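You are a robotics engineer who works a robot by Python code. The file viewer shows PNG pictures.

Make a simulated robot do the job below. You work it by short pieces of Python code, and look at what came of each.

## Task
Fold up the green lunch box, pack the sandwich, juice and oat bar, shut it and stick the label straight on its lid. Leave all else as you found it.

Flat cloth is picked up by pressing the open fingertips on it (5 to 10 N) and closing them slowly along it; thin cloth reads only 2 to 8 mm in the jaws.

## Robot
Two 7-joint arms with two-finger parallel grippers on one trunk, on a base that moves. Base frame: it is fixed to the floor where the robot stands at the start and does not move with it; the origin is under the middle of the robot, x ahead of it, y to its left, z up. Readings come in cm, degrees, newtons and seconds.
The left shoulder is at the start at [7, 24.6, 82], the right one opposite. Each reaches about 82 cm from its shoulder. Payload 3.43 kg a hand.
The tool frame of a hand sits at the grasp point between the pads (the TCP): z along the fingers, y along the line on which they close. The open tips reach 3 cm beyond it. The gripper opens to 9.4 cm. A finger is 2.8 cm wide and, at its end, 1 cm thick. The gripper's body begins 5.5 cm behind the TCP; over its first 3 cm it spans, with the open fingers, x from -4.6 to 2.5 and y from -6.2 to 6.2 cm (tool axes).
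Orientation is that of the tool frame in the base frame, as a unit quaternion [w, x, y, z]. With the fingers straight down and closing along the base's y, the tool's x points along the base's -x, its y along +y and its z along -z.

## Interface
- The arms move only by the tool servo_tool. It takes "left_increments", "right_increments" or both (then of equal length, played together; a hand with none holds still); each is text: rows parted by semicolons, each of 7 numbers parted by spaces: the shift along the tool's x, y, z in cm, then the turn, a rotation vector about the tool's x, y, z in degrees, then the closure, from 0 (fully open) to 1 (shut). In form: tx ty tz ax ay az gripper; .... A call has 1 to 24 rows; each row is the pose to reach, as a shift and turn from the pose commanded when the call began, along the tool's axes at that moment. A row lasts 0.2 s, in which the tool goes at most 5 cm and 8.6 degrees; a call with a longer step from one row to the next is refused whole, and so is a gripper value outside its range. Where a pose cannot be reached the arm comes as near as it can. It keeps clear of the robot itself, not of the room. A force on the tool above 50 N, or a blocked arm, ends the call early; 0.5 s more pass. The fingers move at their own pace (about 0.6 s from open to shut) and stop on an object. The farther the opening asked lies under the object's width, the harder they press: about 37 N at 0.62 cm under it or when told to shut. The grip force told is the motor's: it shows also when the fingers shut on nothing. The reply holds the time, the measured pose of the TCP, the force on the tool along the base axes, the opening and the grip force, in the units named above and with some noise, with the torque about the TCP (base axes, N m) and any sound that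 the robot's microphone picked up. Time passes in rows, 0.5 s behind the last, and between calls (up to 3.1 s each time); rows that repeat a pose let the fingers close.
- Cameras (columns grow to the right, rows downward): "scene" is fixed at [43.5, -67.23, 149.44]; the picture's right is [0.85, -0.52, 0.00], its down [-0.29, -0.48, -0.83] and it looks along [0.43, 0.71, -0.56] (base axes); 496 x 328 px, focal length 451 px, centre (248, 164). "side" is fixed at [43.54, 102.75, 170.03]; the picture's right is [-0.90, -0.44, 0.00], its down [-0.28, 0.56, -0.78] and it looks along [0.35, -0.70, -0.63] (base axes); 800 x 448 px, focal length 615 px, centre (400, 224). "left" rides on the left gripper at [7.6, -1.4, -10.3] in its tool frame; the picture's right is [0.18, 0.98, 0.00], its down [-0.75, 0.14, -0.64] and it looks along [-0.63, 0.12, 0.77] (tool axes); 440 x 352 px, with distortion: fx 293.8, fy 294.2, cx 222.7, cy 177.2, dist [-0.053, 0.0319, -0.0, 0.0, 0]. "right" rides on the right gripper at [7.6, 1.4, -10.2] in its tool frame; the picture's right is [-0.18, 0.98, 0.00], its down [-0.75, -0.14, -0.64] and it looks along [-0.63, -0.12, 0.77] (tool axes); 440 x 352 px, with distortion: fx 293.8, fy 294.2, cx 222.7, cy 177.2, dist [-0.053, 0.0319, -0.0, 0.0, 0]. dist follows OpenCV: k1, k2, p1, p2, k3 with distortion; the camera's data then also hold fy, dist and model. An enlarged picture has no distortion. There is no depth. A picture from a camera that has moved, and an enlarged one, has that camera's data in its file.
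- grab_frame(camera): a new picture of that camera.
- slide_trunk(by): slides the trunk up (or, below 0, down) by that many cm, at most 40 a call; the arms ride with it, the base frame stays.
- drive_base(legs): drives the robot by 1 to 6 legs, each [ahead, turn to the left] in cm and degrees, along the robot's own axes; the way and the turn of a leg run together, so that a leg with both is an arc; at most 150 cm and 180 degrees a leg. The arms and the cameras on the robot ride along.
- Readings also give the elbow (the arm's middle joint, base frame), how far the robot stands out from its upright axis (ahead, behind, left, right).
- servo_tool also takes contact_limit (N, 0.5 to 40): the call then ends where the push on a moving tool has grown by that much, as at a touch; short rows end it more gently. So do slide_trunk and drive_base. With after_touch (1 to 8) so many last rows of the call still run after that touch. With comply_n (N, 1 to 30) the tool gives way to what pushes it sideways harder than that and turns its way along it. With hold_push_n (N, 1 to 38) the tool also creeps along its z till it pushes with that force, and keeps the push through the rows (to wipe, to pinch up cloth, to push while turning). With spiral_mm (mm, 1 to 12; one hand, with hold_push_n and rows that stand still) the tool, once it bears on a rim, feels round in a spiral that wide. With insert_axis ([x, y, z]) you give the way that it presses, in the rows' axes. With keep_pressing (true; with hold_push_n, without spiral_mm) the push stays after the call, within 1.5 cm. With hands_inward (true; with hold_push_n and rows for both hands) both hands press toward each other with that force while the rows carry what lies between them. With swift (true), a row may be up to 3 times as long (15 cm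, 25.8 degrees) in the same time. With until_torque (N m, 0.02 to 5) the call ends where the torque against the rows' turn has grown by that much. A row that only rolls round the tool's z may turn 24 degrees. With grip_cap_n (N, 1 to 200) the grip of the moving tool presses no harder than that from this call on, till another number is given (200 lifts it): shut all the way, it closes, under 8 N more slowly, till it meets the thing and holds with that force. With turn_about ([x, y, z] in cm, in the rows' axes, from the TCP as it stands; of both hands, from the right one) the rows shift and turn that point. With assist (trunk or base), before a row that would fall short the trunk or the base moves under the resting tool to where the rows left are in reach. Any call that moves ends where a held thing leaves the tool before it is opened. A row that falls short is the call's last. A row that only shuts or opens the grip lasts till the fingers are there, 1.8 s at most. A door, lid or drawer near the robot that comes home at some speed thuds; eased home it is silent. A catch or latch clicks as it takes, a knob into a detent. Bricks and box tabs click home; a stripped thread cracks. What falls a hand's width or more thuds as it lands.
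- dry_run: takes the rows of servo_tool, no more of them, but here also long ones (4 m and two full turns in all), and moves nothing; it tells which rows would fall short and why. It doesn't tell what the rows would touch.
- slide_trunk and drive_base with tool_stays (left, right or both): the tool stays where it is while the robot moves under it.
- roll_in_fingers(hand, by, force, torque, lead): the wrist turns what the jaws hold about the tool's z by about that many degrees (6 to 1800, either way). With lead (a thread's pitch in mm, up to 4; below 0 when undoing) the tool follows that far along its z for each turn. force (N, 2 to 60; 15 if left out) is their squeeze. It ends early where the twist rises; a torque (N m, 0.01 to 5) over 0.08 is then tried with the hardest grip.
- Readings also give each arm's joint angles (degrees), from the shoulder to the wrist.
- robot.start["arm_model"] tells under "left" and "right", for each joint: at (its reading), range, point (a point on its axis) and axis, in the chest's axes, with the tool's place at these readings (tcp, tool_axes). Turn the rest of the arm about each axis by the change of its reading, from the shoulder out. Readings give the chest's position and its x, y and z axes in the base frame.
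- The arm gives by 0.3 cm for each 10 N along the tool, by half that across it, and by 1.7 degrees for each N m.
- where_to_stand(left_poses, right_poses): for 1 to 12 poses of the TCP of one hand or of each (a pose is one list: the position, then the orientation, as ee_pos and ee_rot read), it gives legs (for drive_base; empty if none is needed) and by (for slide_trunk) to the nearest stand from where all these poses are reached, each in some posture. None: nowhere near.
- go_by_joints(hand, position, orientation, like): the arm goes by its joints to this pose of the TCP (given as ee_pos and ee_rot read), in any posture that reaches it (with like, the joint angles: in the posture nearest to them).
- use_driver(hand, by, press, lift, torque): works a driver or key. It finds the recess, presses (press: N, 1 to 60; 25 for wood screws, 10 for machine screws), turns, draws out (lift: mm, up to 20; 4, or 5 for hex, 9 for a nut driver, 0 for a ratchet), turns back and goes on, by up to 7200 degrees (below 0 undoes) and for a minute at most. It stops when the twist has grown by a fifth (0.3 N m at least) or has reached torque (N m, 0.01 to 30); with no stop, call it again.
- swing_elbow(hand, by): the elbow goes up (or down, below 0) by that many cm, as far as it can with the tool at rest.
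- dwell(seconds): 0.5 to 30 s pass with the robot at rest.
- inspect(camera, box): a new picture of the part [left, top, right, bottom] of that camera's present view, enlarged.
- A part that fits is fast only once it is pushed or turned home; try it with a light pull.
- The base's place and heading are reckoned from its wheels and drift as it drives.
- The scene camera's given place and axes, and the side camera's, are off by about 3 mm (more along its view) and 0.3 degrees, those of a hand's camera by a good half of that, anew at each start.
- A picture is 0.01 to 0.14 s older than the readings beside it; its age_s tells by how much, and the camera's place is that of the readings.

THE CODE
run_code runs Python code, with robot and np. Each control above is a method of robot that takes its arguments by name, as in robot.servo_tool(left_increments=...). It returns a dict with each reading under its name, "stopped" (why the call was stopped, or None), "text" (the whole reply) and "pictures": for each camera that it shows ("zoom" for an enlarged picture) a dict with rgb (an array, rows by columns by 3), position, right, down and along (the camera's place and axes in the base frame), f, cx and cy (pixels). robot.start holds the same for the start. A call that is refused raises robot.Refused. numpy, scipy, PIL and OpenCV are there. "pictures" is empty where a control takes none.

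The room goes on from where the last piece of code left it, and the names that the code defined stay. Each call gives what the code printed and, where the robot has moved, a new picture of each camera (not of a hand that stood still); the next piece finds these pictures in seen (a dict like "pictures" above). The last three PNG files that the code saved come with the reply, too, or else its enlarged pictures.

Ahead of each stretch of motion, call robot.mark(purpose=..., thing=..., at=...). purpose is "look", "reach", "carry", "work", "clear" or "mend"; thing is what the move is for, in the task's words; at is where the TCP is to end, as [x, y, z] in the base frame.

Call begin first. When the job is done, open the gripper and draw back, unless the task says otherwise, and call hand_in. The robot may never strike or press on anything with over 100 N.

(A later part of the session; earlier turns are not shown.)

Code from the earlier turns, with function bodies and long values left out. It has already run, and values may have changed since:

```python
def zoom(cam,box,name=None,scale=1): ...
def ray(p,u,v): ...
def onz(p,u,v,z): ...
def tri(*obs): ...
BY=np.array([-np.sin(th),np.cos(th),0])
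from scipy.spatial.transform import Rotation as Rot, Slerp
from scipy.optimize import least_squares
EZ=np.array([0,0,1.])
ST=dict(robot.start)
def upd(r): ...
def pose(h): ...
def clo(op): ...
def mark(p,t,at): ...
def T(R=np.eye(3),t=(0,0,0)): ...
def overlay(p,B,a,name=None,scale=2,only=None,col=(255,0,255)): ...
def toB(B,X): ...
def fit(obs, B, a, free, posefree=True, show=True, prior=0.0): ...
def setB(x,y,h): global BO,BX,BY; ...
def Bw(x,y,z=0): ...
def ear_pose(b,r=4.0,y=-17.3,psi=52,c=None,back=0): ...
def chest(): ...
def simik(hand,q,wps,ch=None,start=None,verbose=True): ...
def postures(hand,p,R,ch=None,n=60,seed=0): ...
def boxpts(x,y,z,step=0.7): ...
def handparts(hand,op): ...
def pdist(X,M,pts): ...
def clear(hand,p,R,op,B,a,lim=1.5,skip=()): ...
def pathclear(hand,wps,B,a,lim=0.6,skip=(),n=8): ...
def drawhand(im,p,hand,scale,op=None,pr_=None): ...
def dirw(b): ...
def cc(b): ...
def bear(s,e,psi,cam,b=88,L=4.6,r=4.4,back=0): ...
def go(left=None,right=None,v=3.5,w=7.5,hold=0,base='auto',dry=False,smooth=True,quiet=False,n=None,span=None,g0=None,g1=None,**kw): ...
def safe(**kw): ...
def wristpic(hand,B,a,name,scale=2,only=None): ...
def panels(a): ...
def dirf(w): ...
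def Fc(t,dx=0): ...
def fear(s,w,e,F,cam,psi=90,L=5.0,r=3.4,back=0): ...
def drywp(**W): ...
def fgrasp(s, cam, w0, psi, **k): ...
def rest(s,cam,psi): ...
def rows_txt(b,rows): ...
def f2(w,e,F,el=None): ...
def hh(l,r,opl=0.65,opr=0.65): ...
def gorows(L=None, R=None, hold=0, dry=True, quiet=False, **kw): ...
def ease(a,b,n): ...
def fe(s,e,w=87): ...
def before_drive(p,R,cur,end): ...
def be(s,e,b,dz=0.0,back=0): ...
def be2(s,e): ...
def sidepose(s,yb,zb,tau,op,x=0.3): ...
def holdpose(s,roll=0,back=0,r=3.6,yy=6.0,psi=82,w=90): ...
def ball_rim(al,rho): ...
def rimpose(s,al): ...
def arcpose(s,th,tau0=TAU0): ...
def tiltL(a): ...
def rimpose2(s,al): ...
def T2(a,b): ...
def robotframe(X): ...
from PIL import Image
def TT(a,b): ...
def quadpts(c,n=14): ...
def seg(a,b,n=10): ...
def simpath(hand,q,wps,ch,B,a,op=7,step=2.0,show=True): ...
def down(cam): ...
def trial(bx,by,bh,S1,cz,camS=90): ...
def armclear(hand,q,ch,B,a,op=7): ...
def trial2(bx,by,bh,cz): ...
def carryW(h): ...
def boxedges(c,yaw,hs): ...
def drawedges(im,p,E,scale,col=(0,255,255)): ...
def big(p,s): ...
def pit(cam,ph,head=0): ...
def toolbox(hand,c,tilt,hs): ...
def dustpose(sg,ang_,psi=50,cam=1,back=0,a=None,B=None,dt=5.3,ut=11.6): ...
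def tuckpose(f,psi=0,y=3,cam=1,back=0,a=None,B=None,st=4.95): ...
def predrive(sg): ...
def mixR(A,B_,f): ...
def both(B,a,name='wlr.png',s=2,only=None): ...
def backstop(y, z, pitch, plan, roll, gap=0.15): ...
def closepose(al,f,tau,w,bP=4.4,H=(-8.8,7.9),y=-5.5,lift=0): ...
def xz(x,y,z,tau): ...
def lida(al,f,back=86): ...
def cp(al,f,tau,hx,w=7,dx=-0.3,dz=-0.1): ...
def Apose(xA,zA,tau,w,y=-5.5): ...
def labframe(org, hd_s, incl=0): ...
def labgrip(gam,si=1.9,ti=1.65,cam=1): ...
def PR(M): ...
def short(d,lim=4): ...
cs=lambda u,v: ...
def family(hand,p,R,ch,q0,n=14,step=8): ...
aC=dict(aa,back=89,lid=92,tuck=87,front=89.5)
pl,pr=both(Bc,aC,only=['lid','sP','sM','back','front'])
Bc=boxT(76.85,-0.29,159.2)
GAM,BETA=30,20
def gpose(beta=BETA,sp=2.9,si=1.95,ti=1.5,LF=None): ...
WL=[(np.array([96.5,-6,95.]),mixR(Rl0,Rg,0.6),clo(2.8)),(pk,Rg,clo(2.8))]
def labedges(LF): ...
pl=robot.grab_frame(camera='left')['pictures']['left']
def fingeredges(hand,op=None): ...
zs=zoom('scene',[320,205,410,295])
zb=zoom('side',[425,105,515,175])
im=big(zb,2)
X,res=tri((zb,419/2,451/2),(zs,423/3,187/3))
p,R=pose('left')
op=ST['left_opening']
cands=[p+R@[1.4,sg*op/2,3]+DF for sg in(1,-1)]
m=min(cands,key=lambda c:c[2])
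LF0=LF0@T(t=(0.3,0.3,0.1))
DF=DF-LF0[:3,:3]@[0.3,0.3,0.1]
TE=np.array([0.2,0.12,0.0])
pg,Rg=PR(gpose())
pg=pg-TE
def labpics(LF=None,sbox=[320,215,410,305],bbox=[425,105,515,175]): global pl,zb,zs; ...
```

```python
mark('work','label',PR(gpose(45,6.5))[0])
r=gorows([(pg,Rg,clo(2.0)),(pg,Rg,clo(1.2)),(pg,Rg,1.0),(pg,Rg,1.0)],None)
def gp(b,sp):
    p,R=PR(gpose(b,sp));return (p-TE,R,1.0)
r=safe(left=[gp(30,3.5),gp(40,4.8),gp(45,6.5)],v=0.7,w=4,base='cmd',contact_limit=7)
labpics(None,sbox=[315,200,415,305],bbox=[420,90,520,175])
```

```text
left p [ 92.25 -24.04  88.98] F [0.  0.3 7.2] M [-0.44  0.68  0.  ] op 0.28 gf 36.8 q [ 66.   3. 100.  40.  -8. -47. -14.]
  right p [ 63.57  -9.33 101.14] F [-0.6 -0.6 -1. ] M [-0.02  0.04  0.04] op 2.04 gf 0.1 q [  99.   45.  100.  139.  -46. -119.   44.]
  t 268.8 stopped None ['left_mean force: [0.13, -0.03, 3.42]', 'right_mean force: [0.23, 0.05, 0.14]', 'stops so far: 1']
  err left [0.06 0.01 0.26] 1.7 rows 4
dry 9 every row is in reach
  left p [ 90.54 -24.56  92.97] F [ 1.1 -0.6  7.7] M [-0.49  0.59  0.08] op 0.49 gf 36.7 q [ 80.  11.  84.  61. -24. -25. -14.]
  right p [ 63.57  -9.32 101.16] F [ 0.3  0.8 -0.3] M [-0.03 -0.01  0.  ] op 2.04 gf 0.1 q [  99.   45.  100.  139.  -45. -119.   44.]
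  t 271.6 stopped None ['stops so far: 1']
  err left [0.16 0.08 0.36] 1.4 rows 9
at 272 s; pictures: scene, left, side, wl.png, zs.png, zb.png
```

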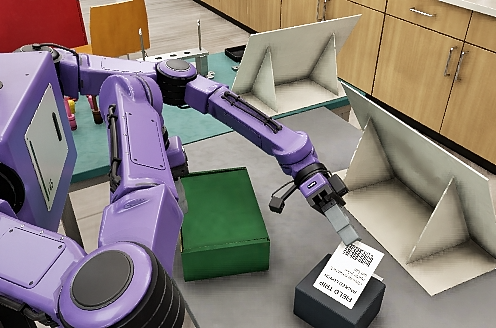

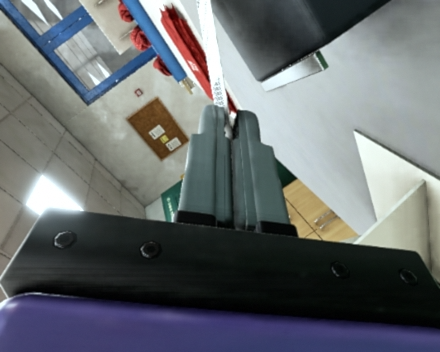

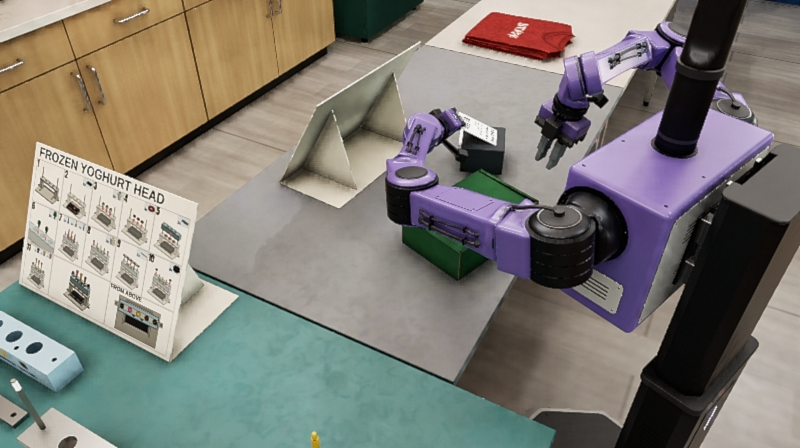

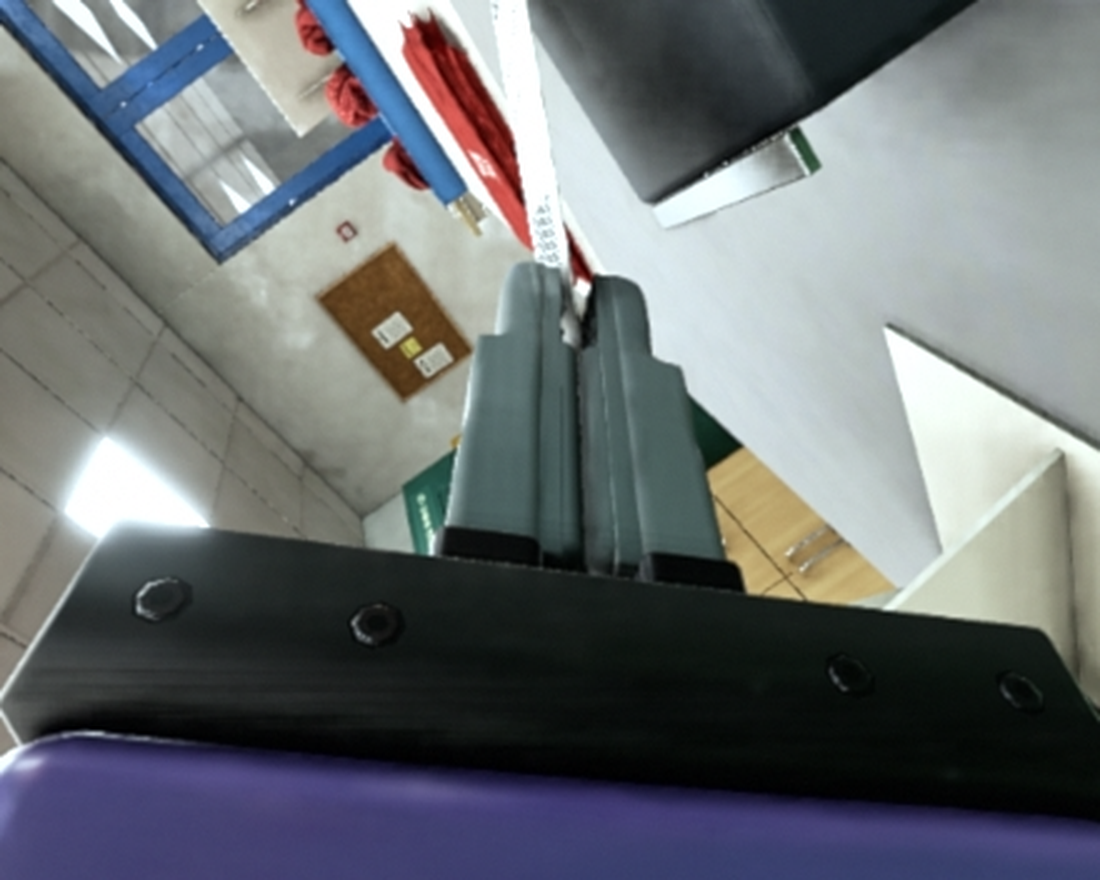

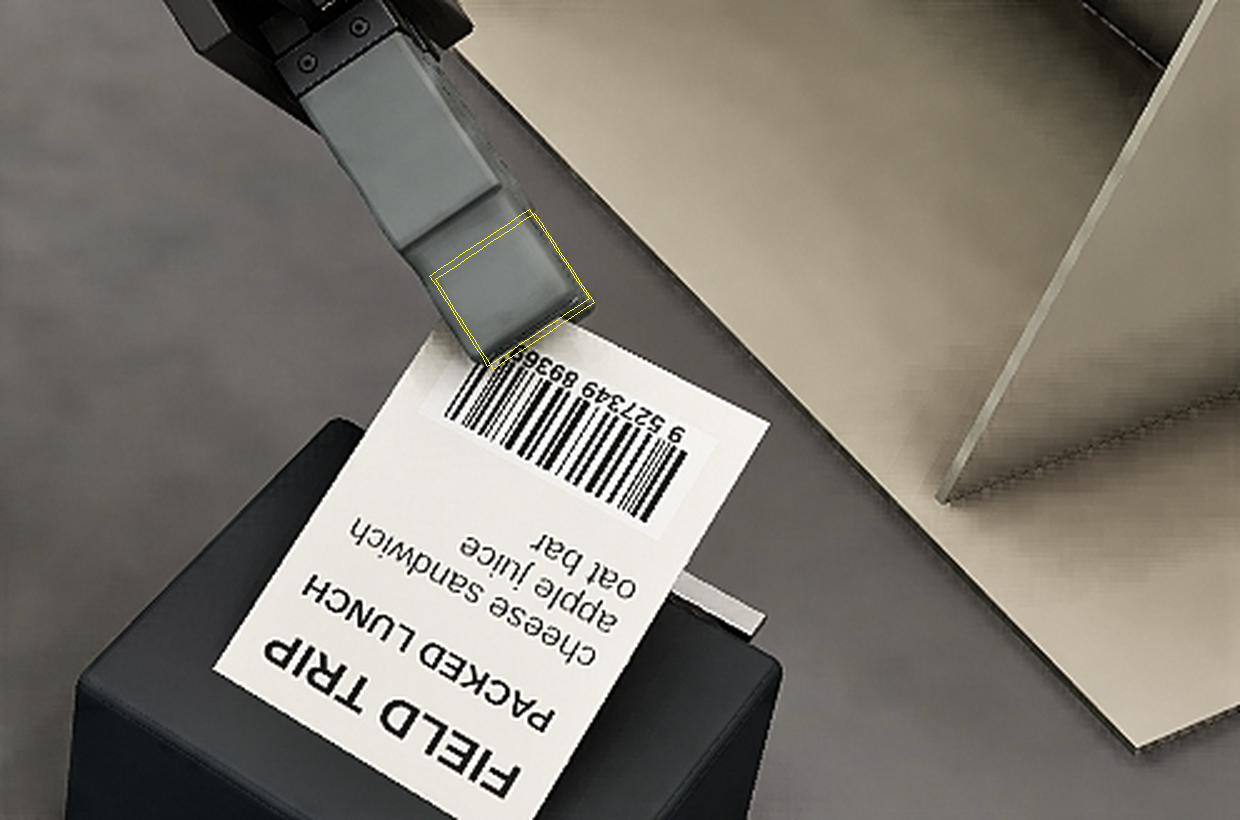

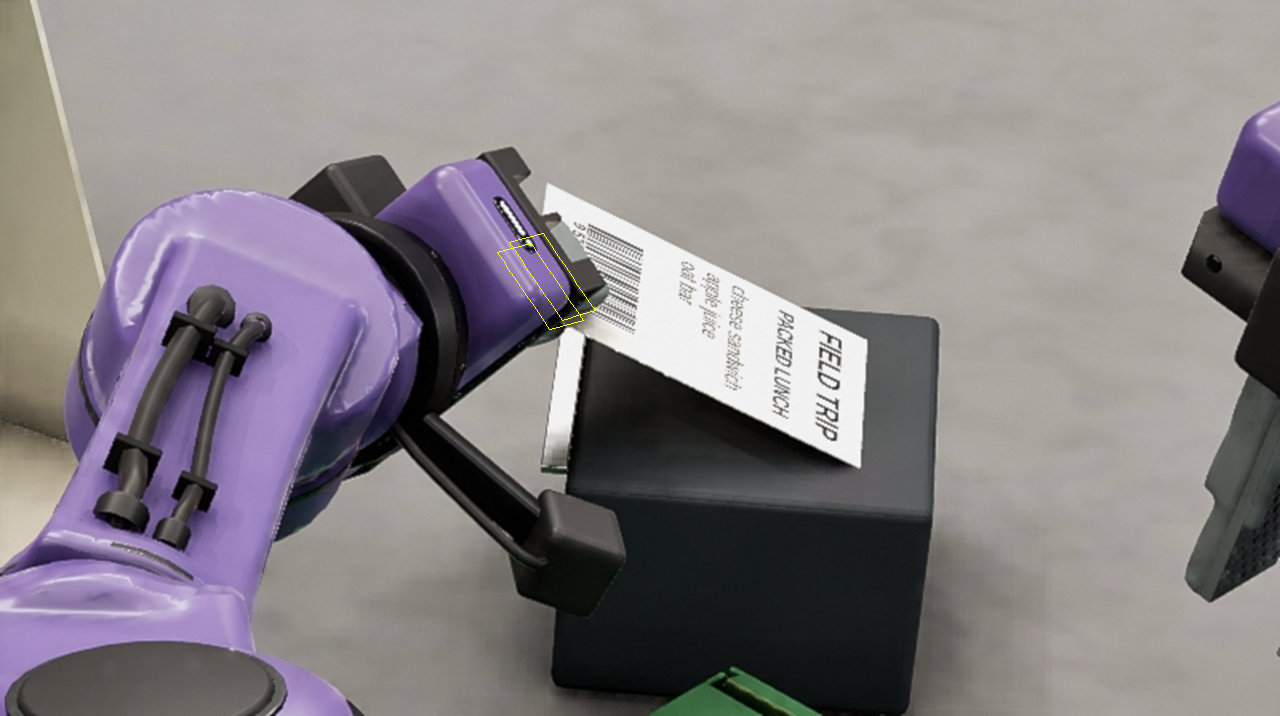

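```python
FR_=tri((zb,547/1.6,183/1.6),(zs,770/2.5,423/2.5));TL_=tri((zb,861/1.6,467/1.6),(zs,213/2.5,668/2.5));print(FR_,TL_,np.linalg.norm(FR_[0]-TL_[0]))
LW,LLn=7.58,11.42
def fitlabel(obs,M0,edges=()):
    # obs: (pic,(s,t),(u,v),scale,offset); edges: (pic,(s0,t0),(s1,t1),(u,v),scale,offset)
    def mk(v): return M0@T(Rot.from_rotvec(v[3:]).as_matrix(),v[:3])
    def f(v):
        M=mk(v);out=[]
        for p,st,uv,s,off in obs:
            X=(M@[*st,0,1])[:3]+off;o,d=ray(p,uv[0]/s,uv[1]/s);e=X-o;out+=list(e-d*(e@d))
        for p,a,b,uv,s,off in edges:
            A=(M@[*a,0,1])[:3]+off;B_=(M@[*b,0,1])[:3]+off;o,d=ray(p,uv[0]/s,uv[1]/s);n=np.cross(B_-A,d);out.append((A-o)@n/np.linalg.norm(n))
        return np.array(out)
    s=least_squares(f,np.zeros(6));print('res',np.abs(s.fun).max().round(2));return mk(s.x)
M=fitlabel([(zb,(0,LW),(547,183),1.6,DF),(zs,(0,LW),(770,423),2.5,DF),(zb,(LLn,0),(861,467),1.6,DF),(zs,(LLn,0),(213,668),2.5,DF),(zb,(LLn,LW),(868,340),1.6,DF)],LF0,[(zs,(0,0),(LLn,0),(431,332),2.5,DF),(zs,(0,0),(0,LW),(561,319),2.5,DF),(zs,(0,LW),(LLn,LW),(533,819),2.5,DF)])
print(M.round(2));print('incl',np.degrees(np.arcsin(-M[2,0])).round(1),'roll',np.degrees(np.arcsin(M[2,1])).round(1),'heading of t',np.degrees(np.arctan2(M[1,1],M[0,1])).round(1))
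p,R=pose('left');H=np.linalg.inv(T(R,p))@M;print(H.round(2));print(np.linalg.inv(labgrip(GAM,1.95,1.5)).round(2))
```

```text
(array([ 93.16, -31.63,  92.44]), [0.1, 0.1]) (array([ 81.08, -27.67,  87.76]), [0.12, 0.12]) 13.553341983910787
res 0.19
[[ -0.87   0.31  -0.39  90.51]
 [ -0.29  -0.95  -0.12 -24.97]
 [ -0.41   0.01   0.91  92.  ]
 [  0.     0.     0.     1.  ]]
incl 24.0 roll 0.5 heading of t -71.8
[[ 0.82 -0.5  -0.29  0.5 ]
 [-0.34 -0.   -0.94  0.59]
 [ 0.47  0.87 -0.17  0.71]
 [ 0.    0.    0.    1.  ]]
[[ 0.87 -0.5   0.    0.46]
 [-0.   -0.   -1.   -0.  ]
 [ 0.5   0.87  0.    0.73]
 [ 0.    0.    0.    1.  ]]
at 272 s; pictures: none, as the robot has not moved
```

```python
G=labgrip(GAM,1.95,1.5);HD=159.2
def lab_at(edge_x,y0,edge_z,incl,hd=None):
    hd=HD if hd is None else hd
    M=labframe(np.zeros(3),hd,incl);c=M[:3,:3]@[LLn,LW/2,0];M[:3,3]=Bw(edge_x,y0,edge_z)-c;return M
M1=labframe(M[:3,3]+[0,0,0.1],198.1,24)
def hp(Mx,g=1.0):
    p,R=PR(Mx@G);return (p-TE*0.5,R,g)
WL=[hp(M1@T(t=(0,0,0))),hp(labframe(M[:3,3]+[0,0.5,3.5],197,24)),hp(labframe(M[:3,3]+[-2,12,5.5],180,24)),hp(lab_at(5.0,0,11.5,24)),hp(lab_at(5.4,0,10.0,24))]
simpath('left',ST['left_joint angles'],WL,chest(),Bc,aC,op=0.2,step=1.2)
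TAU=28
def presspose(x,y,z,tau=TAU,g=1.0):
    # (x,y,z): lowest contact point of the shut fingertips
    t=np.radians(tau);e=np.array([np.cos(t),-np.sin(t)]);zz=np.array([-np.sin(t),-np.cos(t)])
    tip=np.array([x,z+0.55])-0.45*e*(tau>1)+0.55*zz;tcp=tip-3*zz
    return (*xz(tcp[0],y,tcp[1],tau),g)
WR=[presspose(6.5,1.5,15,24)]
q=simpath('right',ST['right_joint angles'],WR,chest(),Bc,aC,op=0.2,step=1.2)
q=simpath('right',q,[presspose(4.5,0,8.5)],chest(),Bc,aC,op=0.2,step=1.2)
print(hh(WL[-1],WR[-1]),hh(hp(lab_at(5.4,0,8.0,24)),presspose(4.5,0,8.4)),clear('left',*hp(lab_at(5.4,0,8.0,24))[:2],0.1,Bc,aC,2))
print(drywp(left=WL))
```

```text
q [ 72.  45.  95.  84.   5. -90.  -1.] elb [ 79.  41. 105.] err 0.0 margin (31, 2) {'hand-back': (1.8, array([84.,  2., 95.])), 'hand-lid': (1.7, array([84.,  2., 95.])), 'hand-duM': (2.1, array([84.,  2., 95.])), 'hand-sM': (2.7, array([84.,  2., 95.])), 'hand-iM': (2.4, array([84.,  2., 95.])), 'hand-disp': (2.7, array([ 91., -25.,  92.]))}
   q [  98.   18.   92.  127.  -65. -118.   56.] elb [ 58. -30. 116.] err 0.0 margin (5, 4) {'hand-torso': (3.9, array([70.,  1., 98.]))}
   q [  89.   15.   85.  123.  -82. -116.   56.] elb [ 59. -28. 111.] err 0.0 margin (17, 4) {'hand-front': (2.9, array([72.,  2., 91.])), 'hand-lid': (0.4, array([72.,  2., 91.])), 'hand-tuck': (2.8, array([72.,  2., 91.]))}
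7.7 5.9 [('rail', 'back', 0.0), ('rail', 'lid', 0.1), ('rail', 'ebM', 1.2), ('rail', 'duM', 1.0), ('rail', 'sM', 1.4), ('rail', 'iM', 1.3), ('body', 'back', 1.6), ('body', 'lid', 1.5), ('body', 'ebM', 2.0), ('body', 'duM', 1.7), ('body', 'sM', 1.8), ('body', 'iM', 1.7)]
every row is in reach
at 272 s; pictures: scene, side
```

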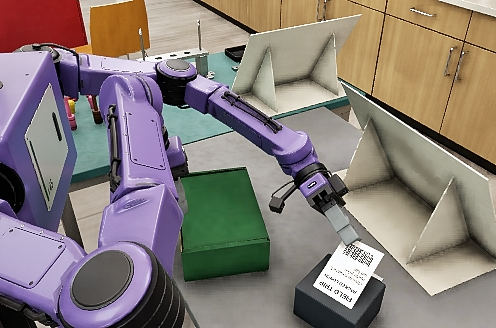

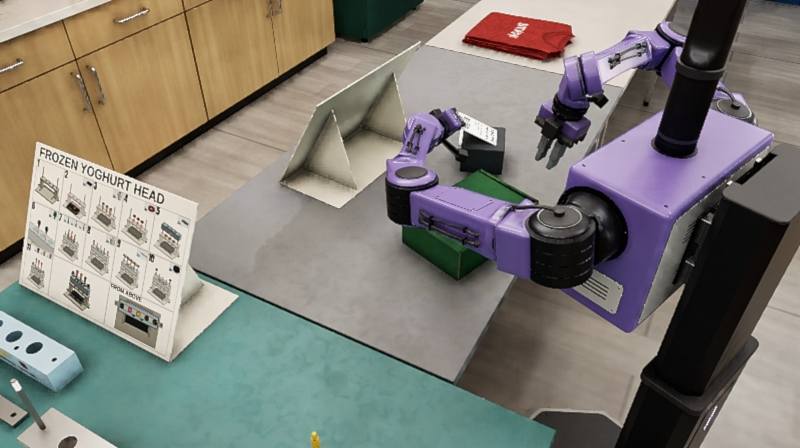

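```python
WL=[hp(M1),hp(labframe(M[:3,3]+[0,0.5,3.5],197,24)),hp(labframe(M[:3,3]+[-2,12,5.5],180,24.5)),hp(lab_at(5.0,0,11.5,25)),hp(lab_at(5.4,0,9.8,25))]
mark('carry','label',hp(lab_at(5.4,0,8.0,25))[0])
r=safe(left=WL,right=WR,v=3,w=5,base='cmd',span={'right':(0.4,1)})
def labnow(): 
    p,R=pose('left');return T(R,p)@np.linalg.inv(G)
def lidpics(Mx=None):
    global pl,pr,zs,zb
    E=labedges(Mx)[:4] if Mx is not None else []
    ims=[]
    for h in('left','right'):
        p_=robot.grab_frame(camera=h)['pictures'][h];im=overlay(p_,Bc,aC,None,2,only=['lid','sP','sM','front']);drawedges(im,p_,E,2);ims.append(np.array(im))
        if h=='left': pl=p_
        else: pr=p_
    Image.fromarray(np.hstack(ims)).save('wlr.png')
    zs=zoom('scene',[165,150,295,280],'zs.png',3);zb=zoom('side',[395,160,545,280],'zb.png',2)
lidpics(labnow())
```

```text
dry 17 every row is in reach
  left p [83.47  1.62 94.82] F [0.4 0.  0.5] M [ 0.02 -0.03 -0.02] op 0.01 gf 31.6 q [ 70.  46.  97.  85.   3. -90.  -1.]
  right p [69.71  0.94 98.03] F [ 0.8  0.9 -0.9] M [-0.03 -0.01  0.  ] op 0.0 gf 28.3 q [  98.   18.   92.  127.  -65. -118.   57.]
  t 275.6 stopped None ['stops so far: 1']
  err left [-0.04  0.06 -0.13] 0.2 rows 17
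  err right [0.02 0.12 0.06] 0.2 rows 17
at 276 s; pictures: scene, right, left, side, wlr.png, zs.png, zb.png
```

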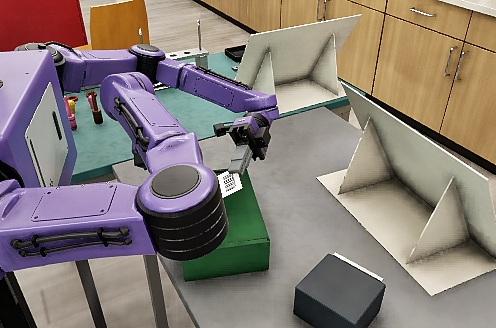

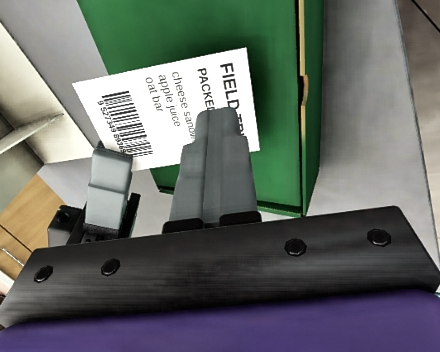

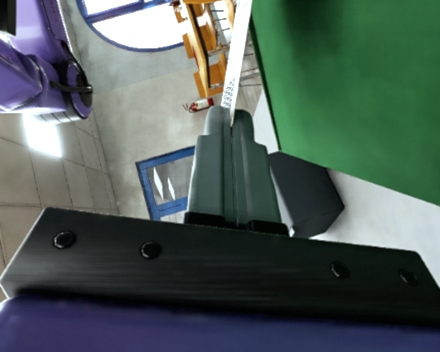

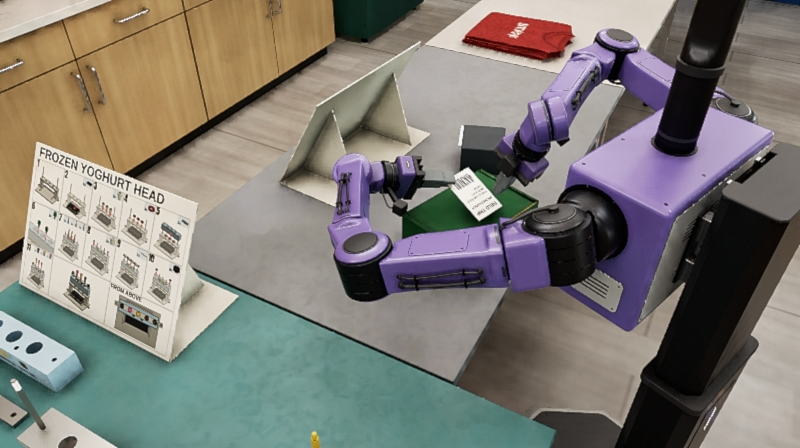

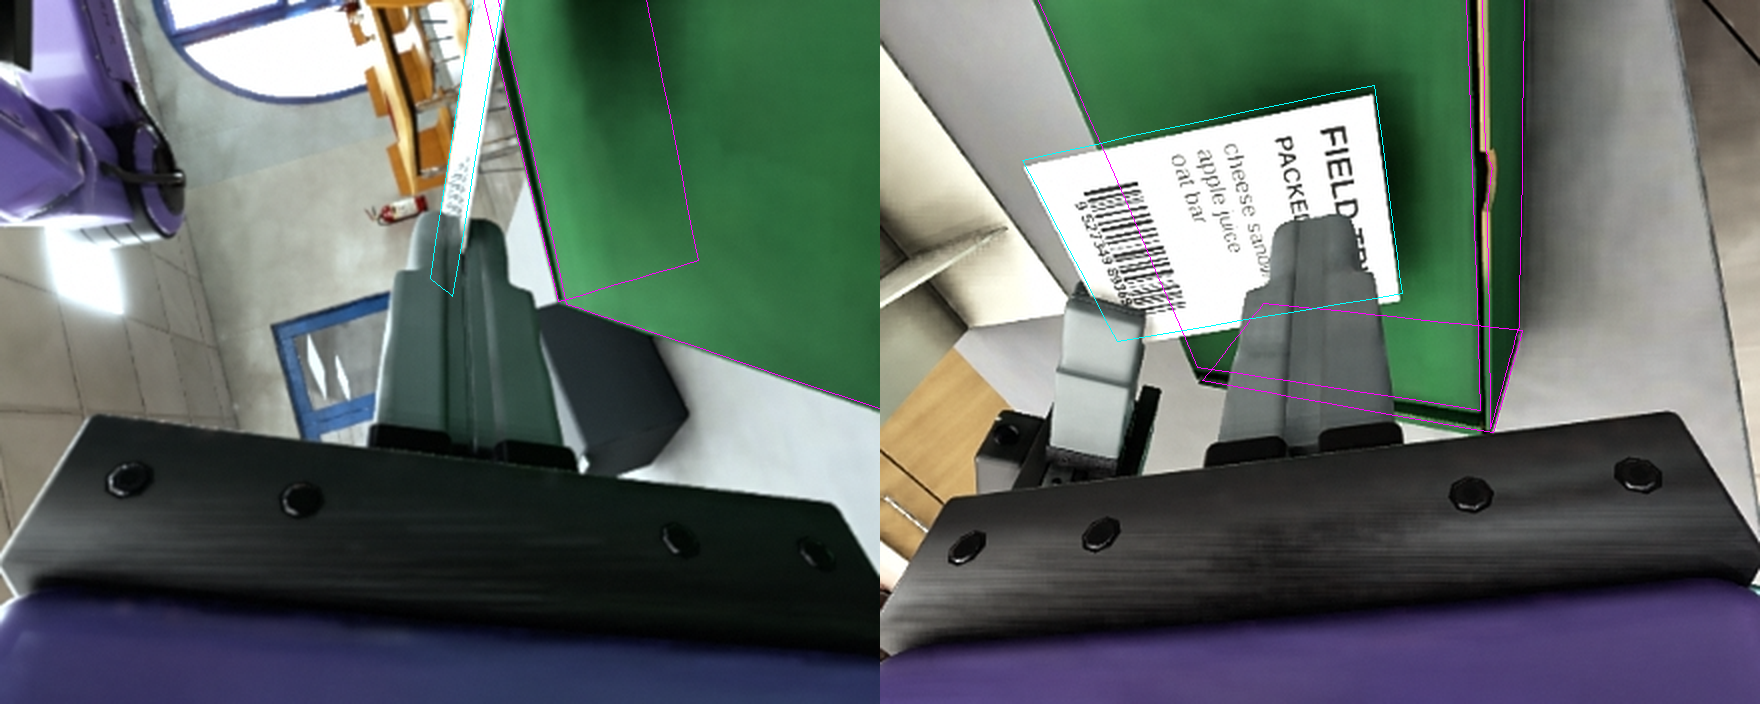

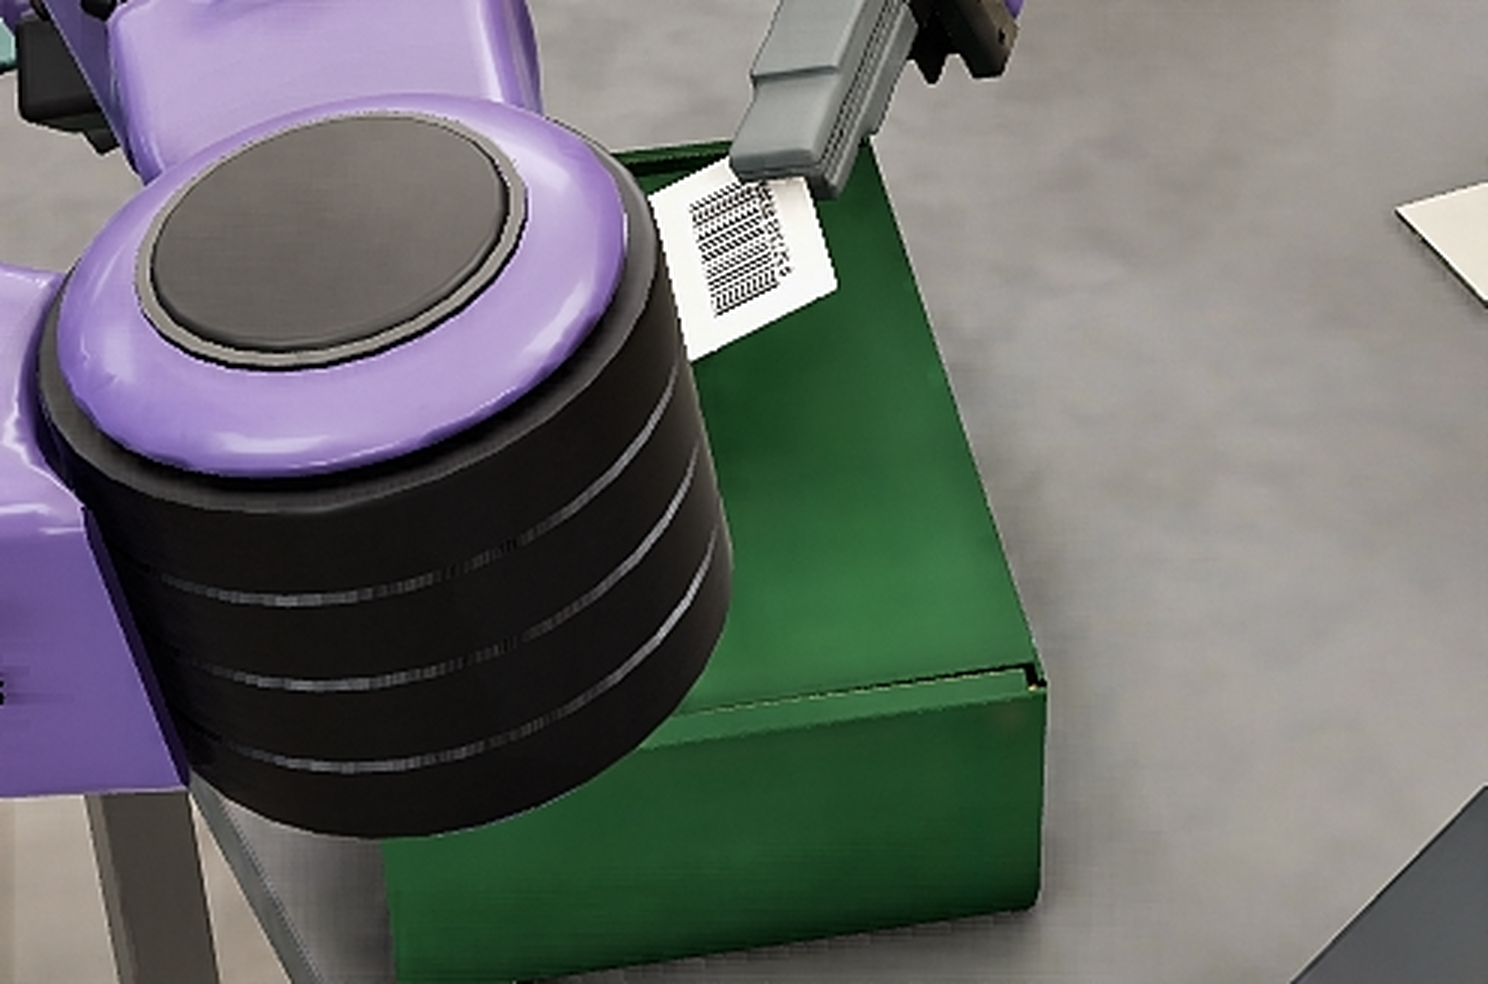

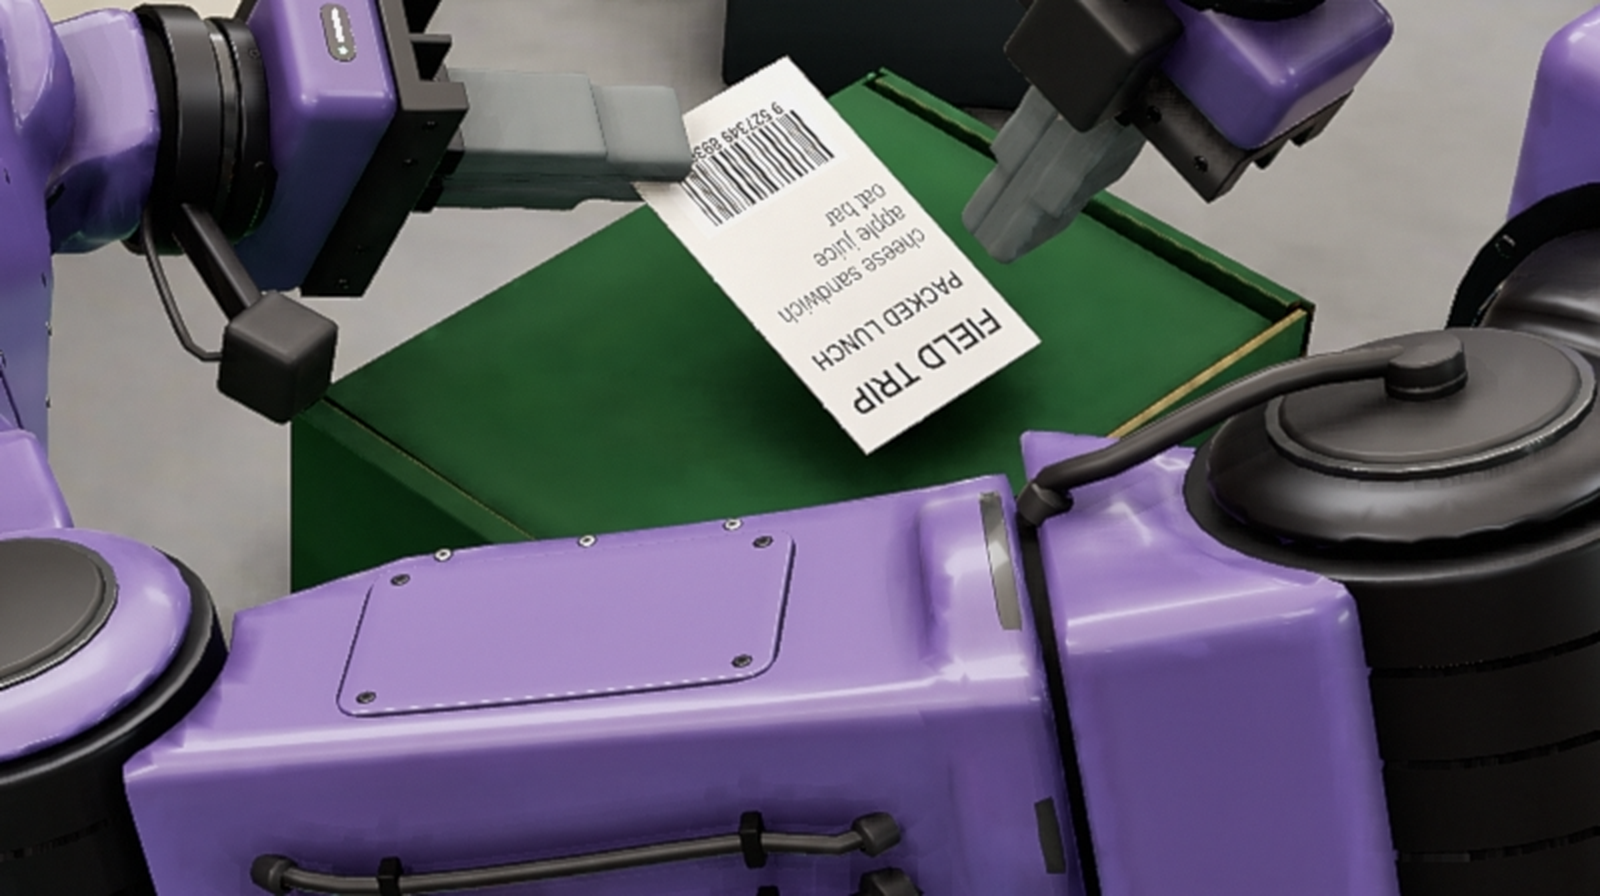

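```python
Mn=labnow();DF2=np.array([0.3,0.3,0.4])
Mf=fitlabel([(zb,(0,LW),(787,56),2,DF2),(zb,(LLn,LW),(1041,341),2,DF2),(zb,(LLn,0),(867,456),2,DF2),(zs,(0,LW),(838,289),3,DF2),(pr,(0,LW),(1024-880,166),2,0*DF2),(pr,(LLn,LW),(1373-880,95),2,0*DF2),(pr,(LLn,0),(1399-880,301),2,0*DF2)],Mn)
for nm,X in(('model',Mn),('fit',Mf)):
    print(nm,'t heading',np.degrees(np.arctan2(X[1,1],X[0,1])).round(1),'incl',np.degrees(np.arcsin(-X[2,0])).round(1),'roll',np.degrees(np.arcsin(X[2,1])).round(1),[toB(Bc,(X@[LLn,t,0,1])[:3]).round(2) for t in(0,LW)])
hdg=lambda a,b:np.degrees(np.arctan2((b-a)[1],(b-a)[0])).round(1)
print('side cam: lid back edge',hdg(onz(zb,328/2,386/2,88.5),onz(zb,868/2,80/2,88.5)),'label edge',hdg(onz(zb,867/2,456/2,90.15),onz(zb,1041/2,341/2,90.15)))
print('right cam: lid front edge',hdg(onz(pr,(1478-880)/2,410/2,87.8),onz(pr,(1466-880)/2,1/2,87.8)),'back edge',hdg(onz(pr,(1200-880)/2,378/2,88.05),onz(pr,(1033-880)/2,1/2,88.05)),'label edge',hdg(onz(pr,(1399-880)/2,301/2,89.7),onz(pr,(1373-880)/2,95/2,89.7)))
print('BY heading',hdg(0*BY,BY))
```

```text
res 0.2
model t heading -110.7 incl 24.9 roll -0.2 [array([ 5.54, -3.75,  9.68]), array([5.53, 3.83, 9.66])]
fit t heading -111.4 incl 24.7 roll -0.1 [array([ 5.47, -4.03,  9.68]), array([5.55, 3.55, 9.68])]
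side cam: lid back edge -111.0 label edge -109.8
right cam: lid front edge -111.2 back edge -110.5 label edge -111.4
BY heading -110.8
at 276 s; pictures: none, as the robot has not moved
```

```python
mark('carry','label',hp(lab_at(5.3,0.2,7.8,25))[0])
r=safe(left=[hp(lab_at(5.3,0.2,8.5,25))],right=[presspose(4.6,0,10.4)],v=1.6,base='cmd')
if not r['stopped']:
    r=go(left=[hp(lab_at(5.3,0.2,7.55,25))],v=0.25,base='cmd',contact_limit=1.6)
    Mn=labnow();print([toB(Bc,(Mn@[LLn,t,0,1])[:3]).round(2) for t in(0,LW)])
    mark('work','label',presspose(4.5,0,8.2)[0])
    r=go(right=[presspose(4.5,0,7.7)],v=0.4,base='cmd',contact_limit=4.5)
    p,R=pose('right');print('tip',toB(Bc,p+3*R[:,2]))
lidpics(labnow())
```

```text
dry 5 every row is in reach
  left p [83.55  1.48 93.63] F [-0.6  0.3  1.3] M [-0.01  0.   -0.02] op 0.01 gf 31.0 q [ 69.  45.  96.  84.   2. -90.  -2.]
  right p [71.79  1.62 93.27] F [-0.4  0.6  0.8] M [-0.03  0.01 -0.04] op 0.0 gf 29.2 q [  92.   15.   86.  124.  -78. -116.   56.]
  t 277.1 stopped None ['stops so far: 1']
  err left [ 0.02  0.14 -0.02] 0.2 rows 5
  err right [-0.06  0.01 -0.05] 0.2 rows 5
  left p [83.64  1.38 92.82] F [ 0.1 -0.4  0.4] M [-0.03  0.1  -0.04] op 0.01 gf 30.8 q [ 69.  44.  96.  83.   3. -90.  -3.]
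  right p [71.84  1.64 93.35] F [ 0.   0.4 -0.3] M [ 0.01 -0.02  0.  ] op 0.0 gf 28.5 q [  92.   15.   86.  124.  -78. -116.   57.]
  t 278.8 stopped stopped in row 5 (left hand): the force on the tool changed by as much as was asked; the commanded pose now lies on the row's line, as far along as the tool got ['stops so far: 1']
  err left [0.11 0.04 0.12] 0.2 rows 5
[array([ 5.3 , -3.56,  7.7 ]), array([5.28, 4.02, 7.69])]
  left p [83.62  1.34 92.83] F [ 0.5 -0.5 -1. ] M [-0.08  0.1   0.02] op 0.01 gf 30.9 q [ 69.  44.  96.  83.   3. -90.  -3.]
  right p [71.91  1.65 91.12] F [-0.6 -0.3  1.6] M [-0.06 -0.05  0.02] op 0.0 gf 28.8 q [  91.   14.   83.  124.  -82. -114.   56.]
  t 281.1 stopped stopped in row 8 (right hand): the force on the tool changed by as much as was asked; the commanded pose now lies on the row's line, as far along as the tool got ['stops so far: 1']
  err right [-0.03  0.07  0.5 ] 0.2 rows 8
tip [ 3.9  -0.05  8.47]
at 281 s; pictures: scene, right, left, side, wlr.png, zs.png, zb.png
```

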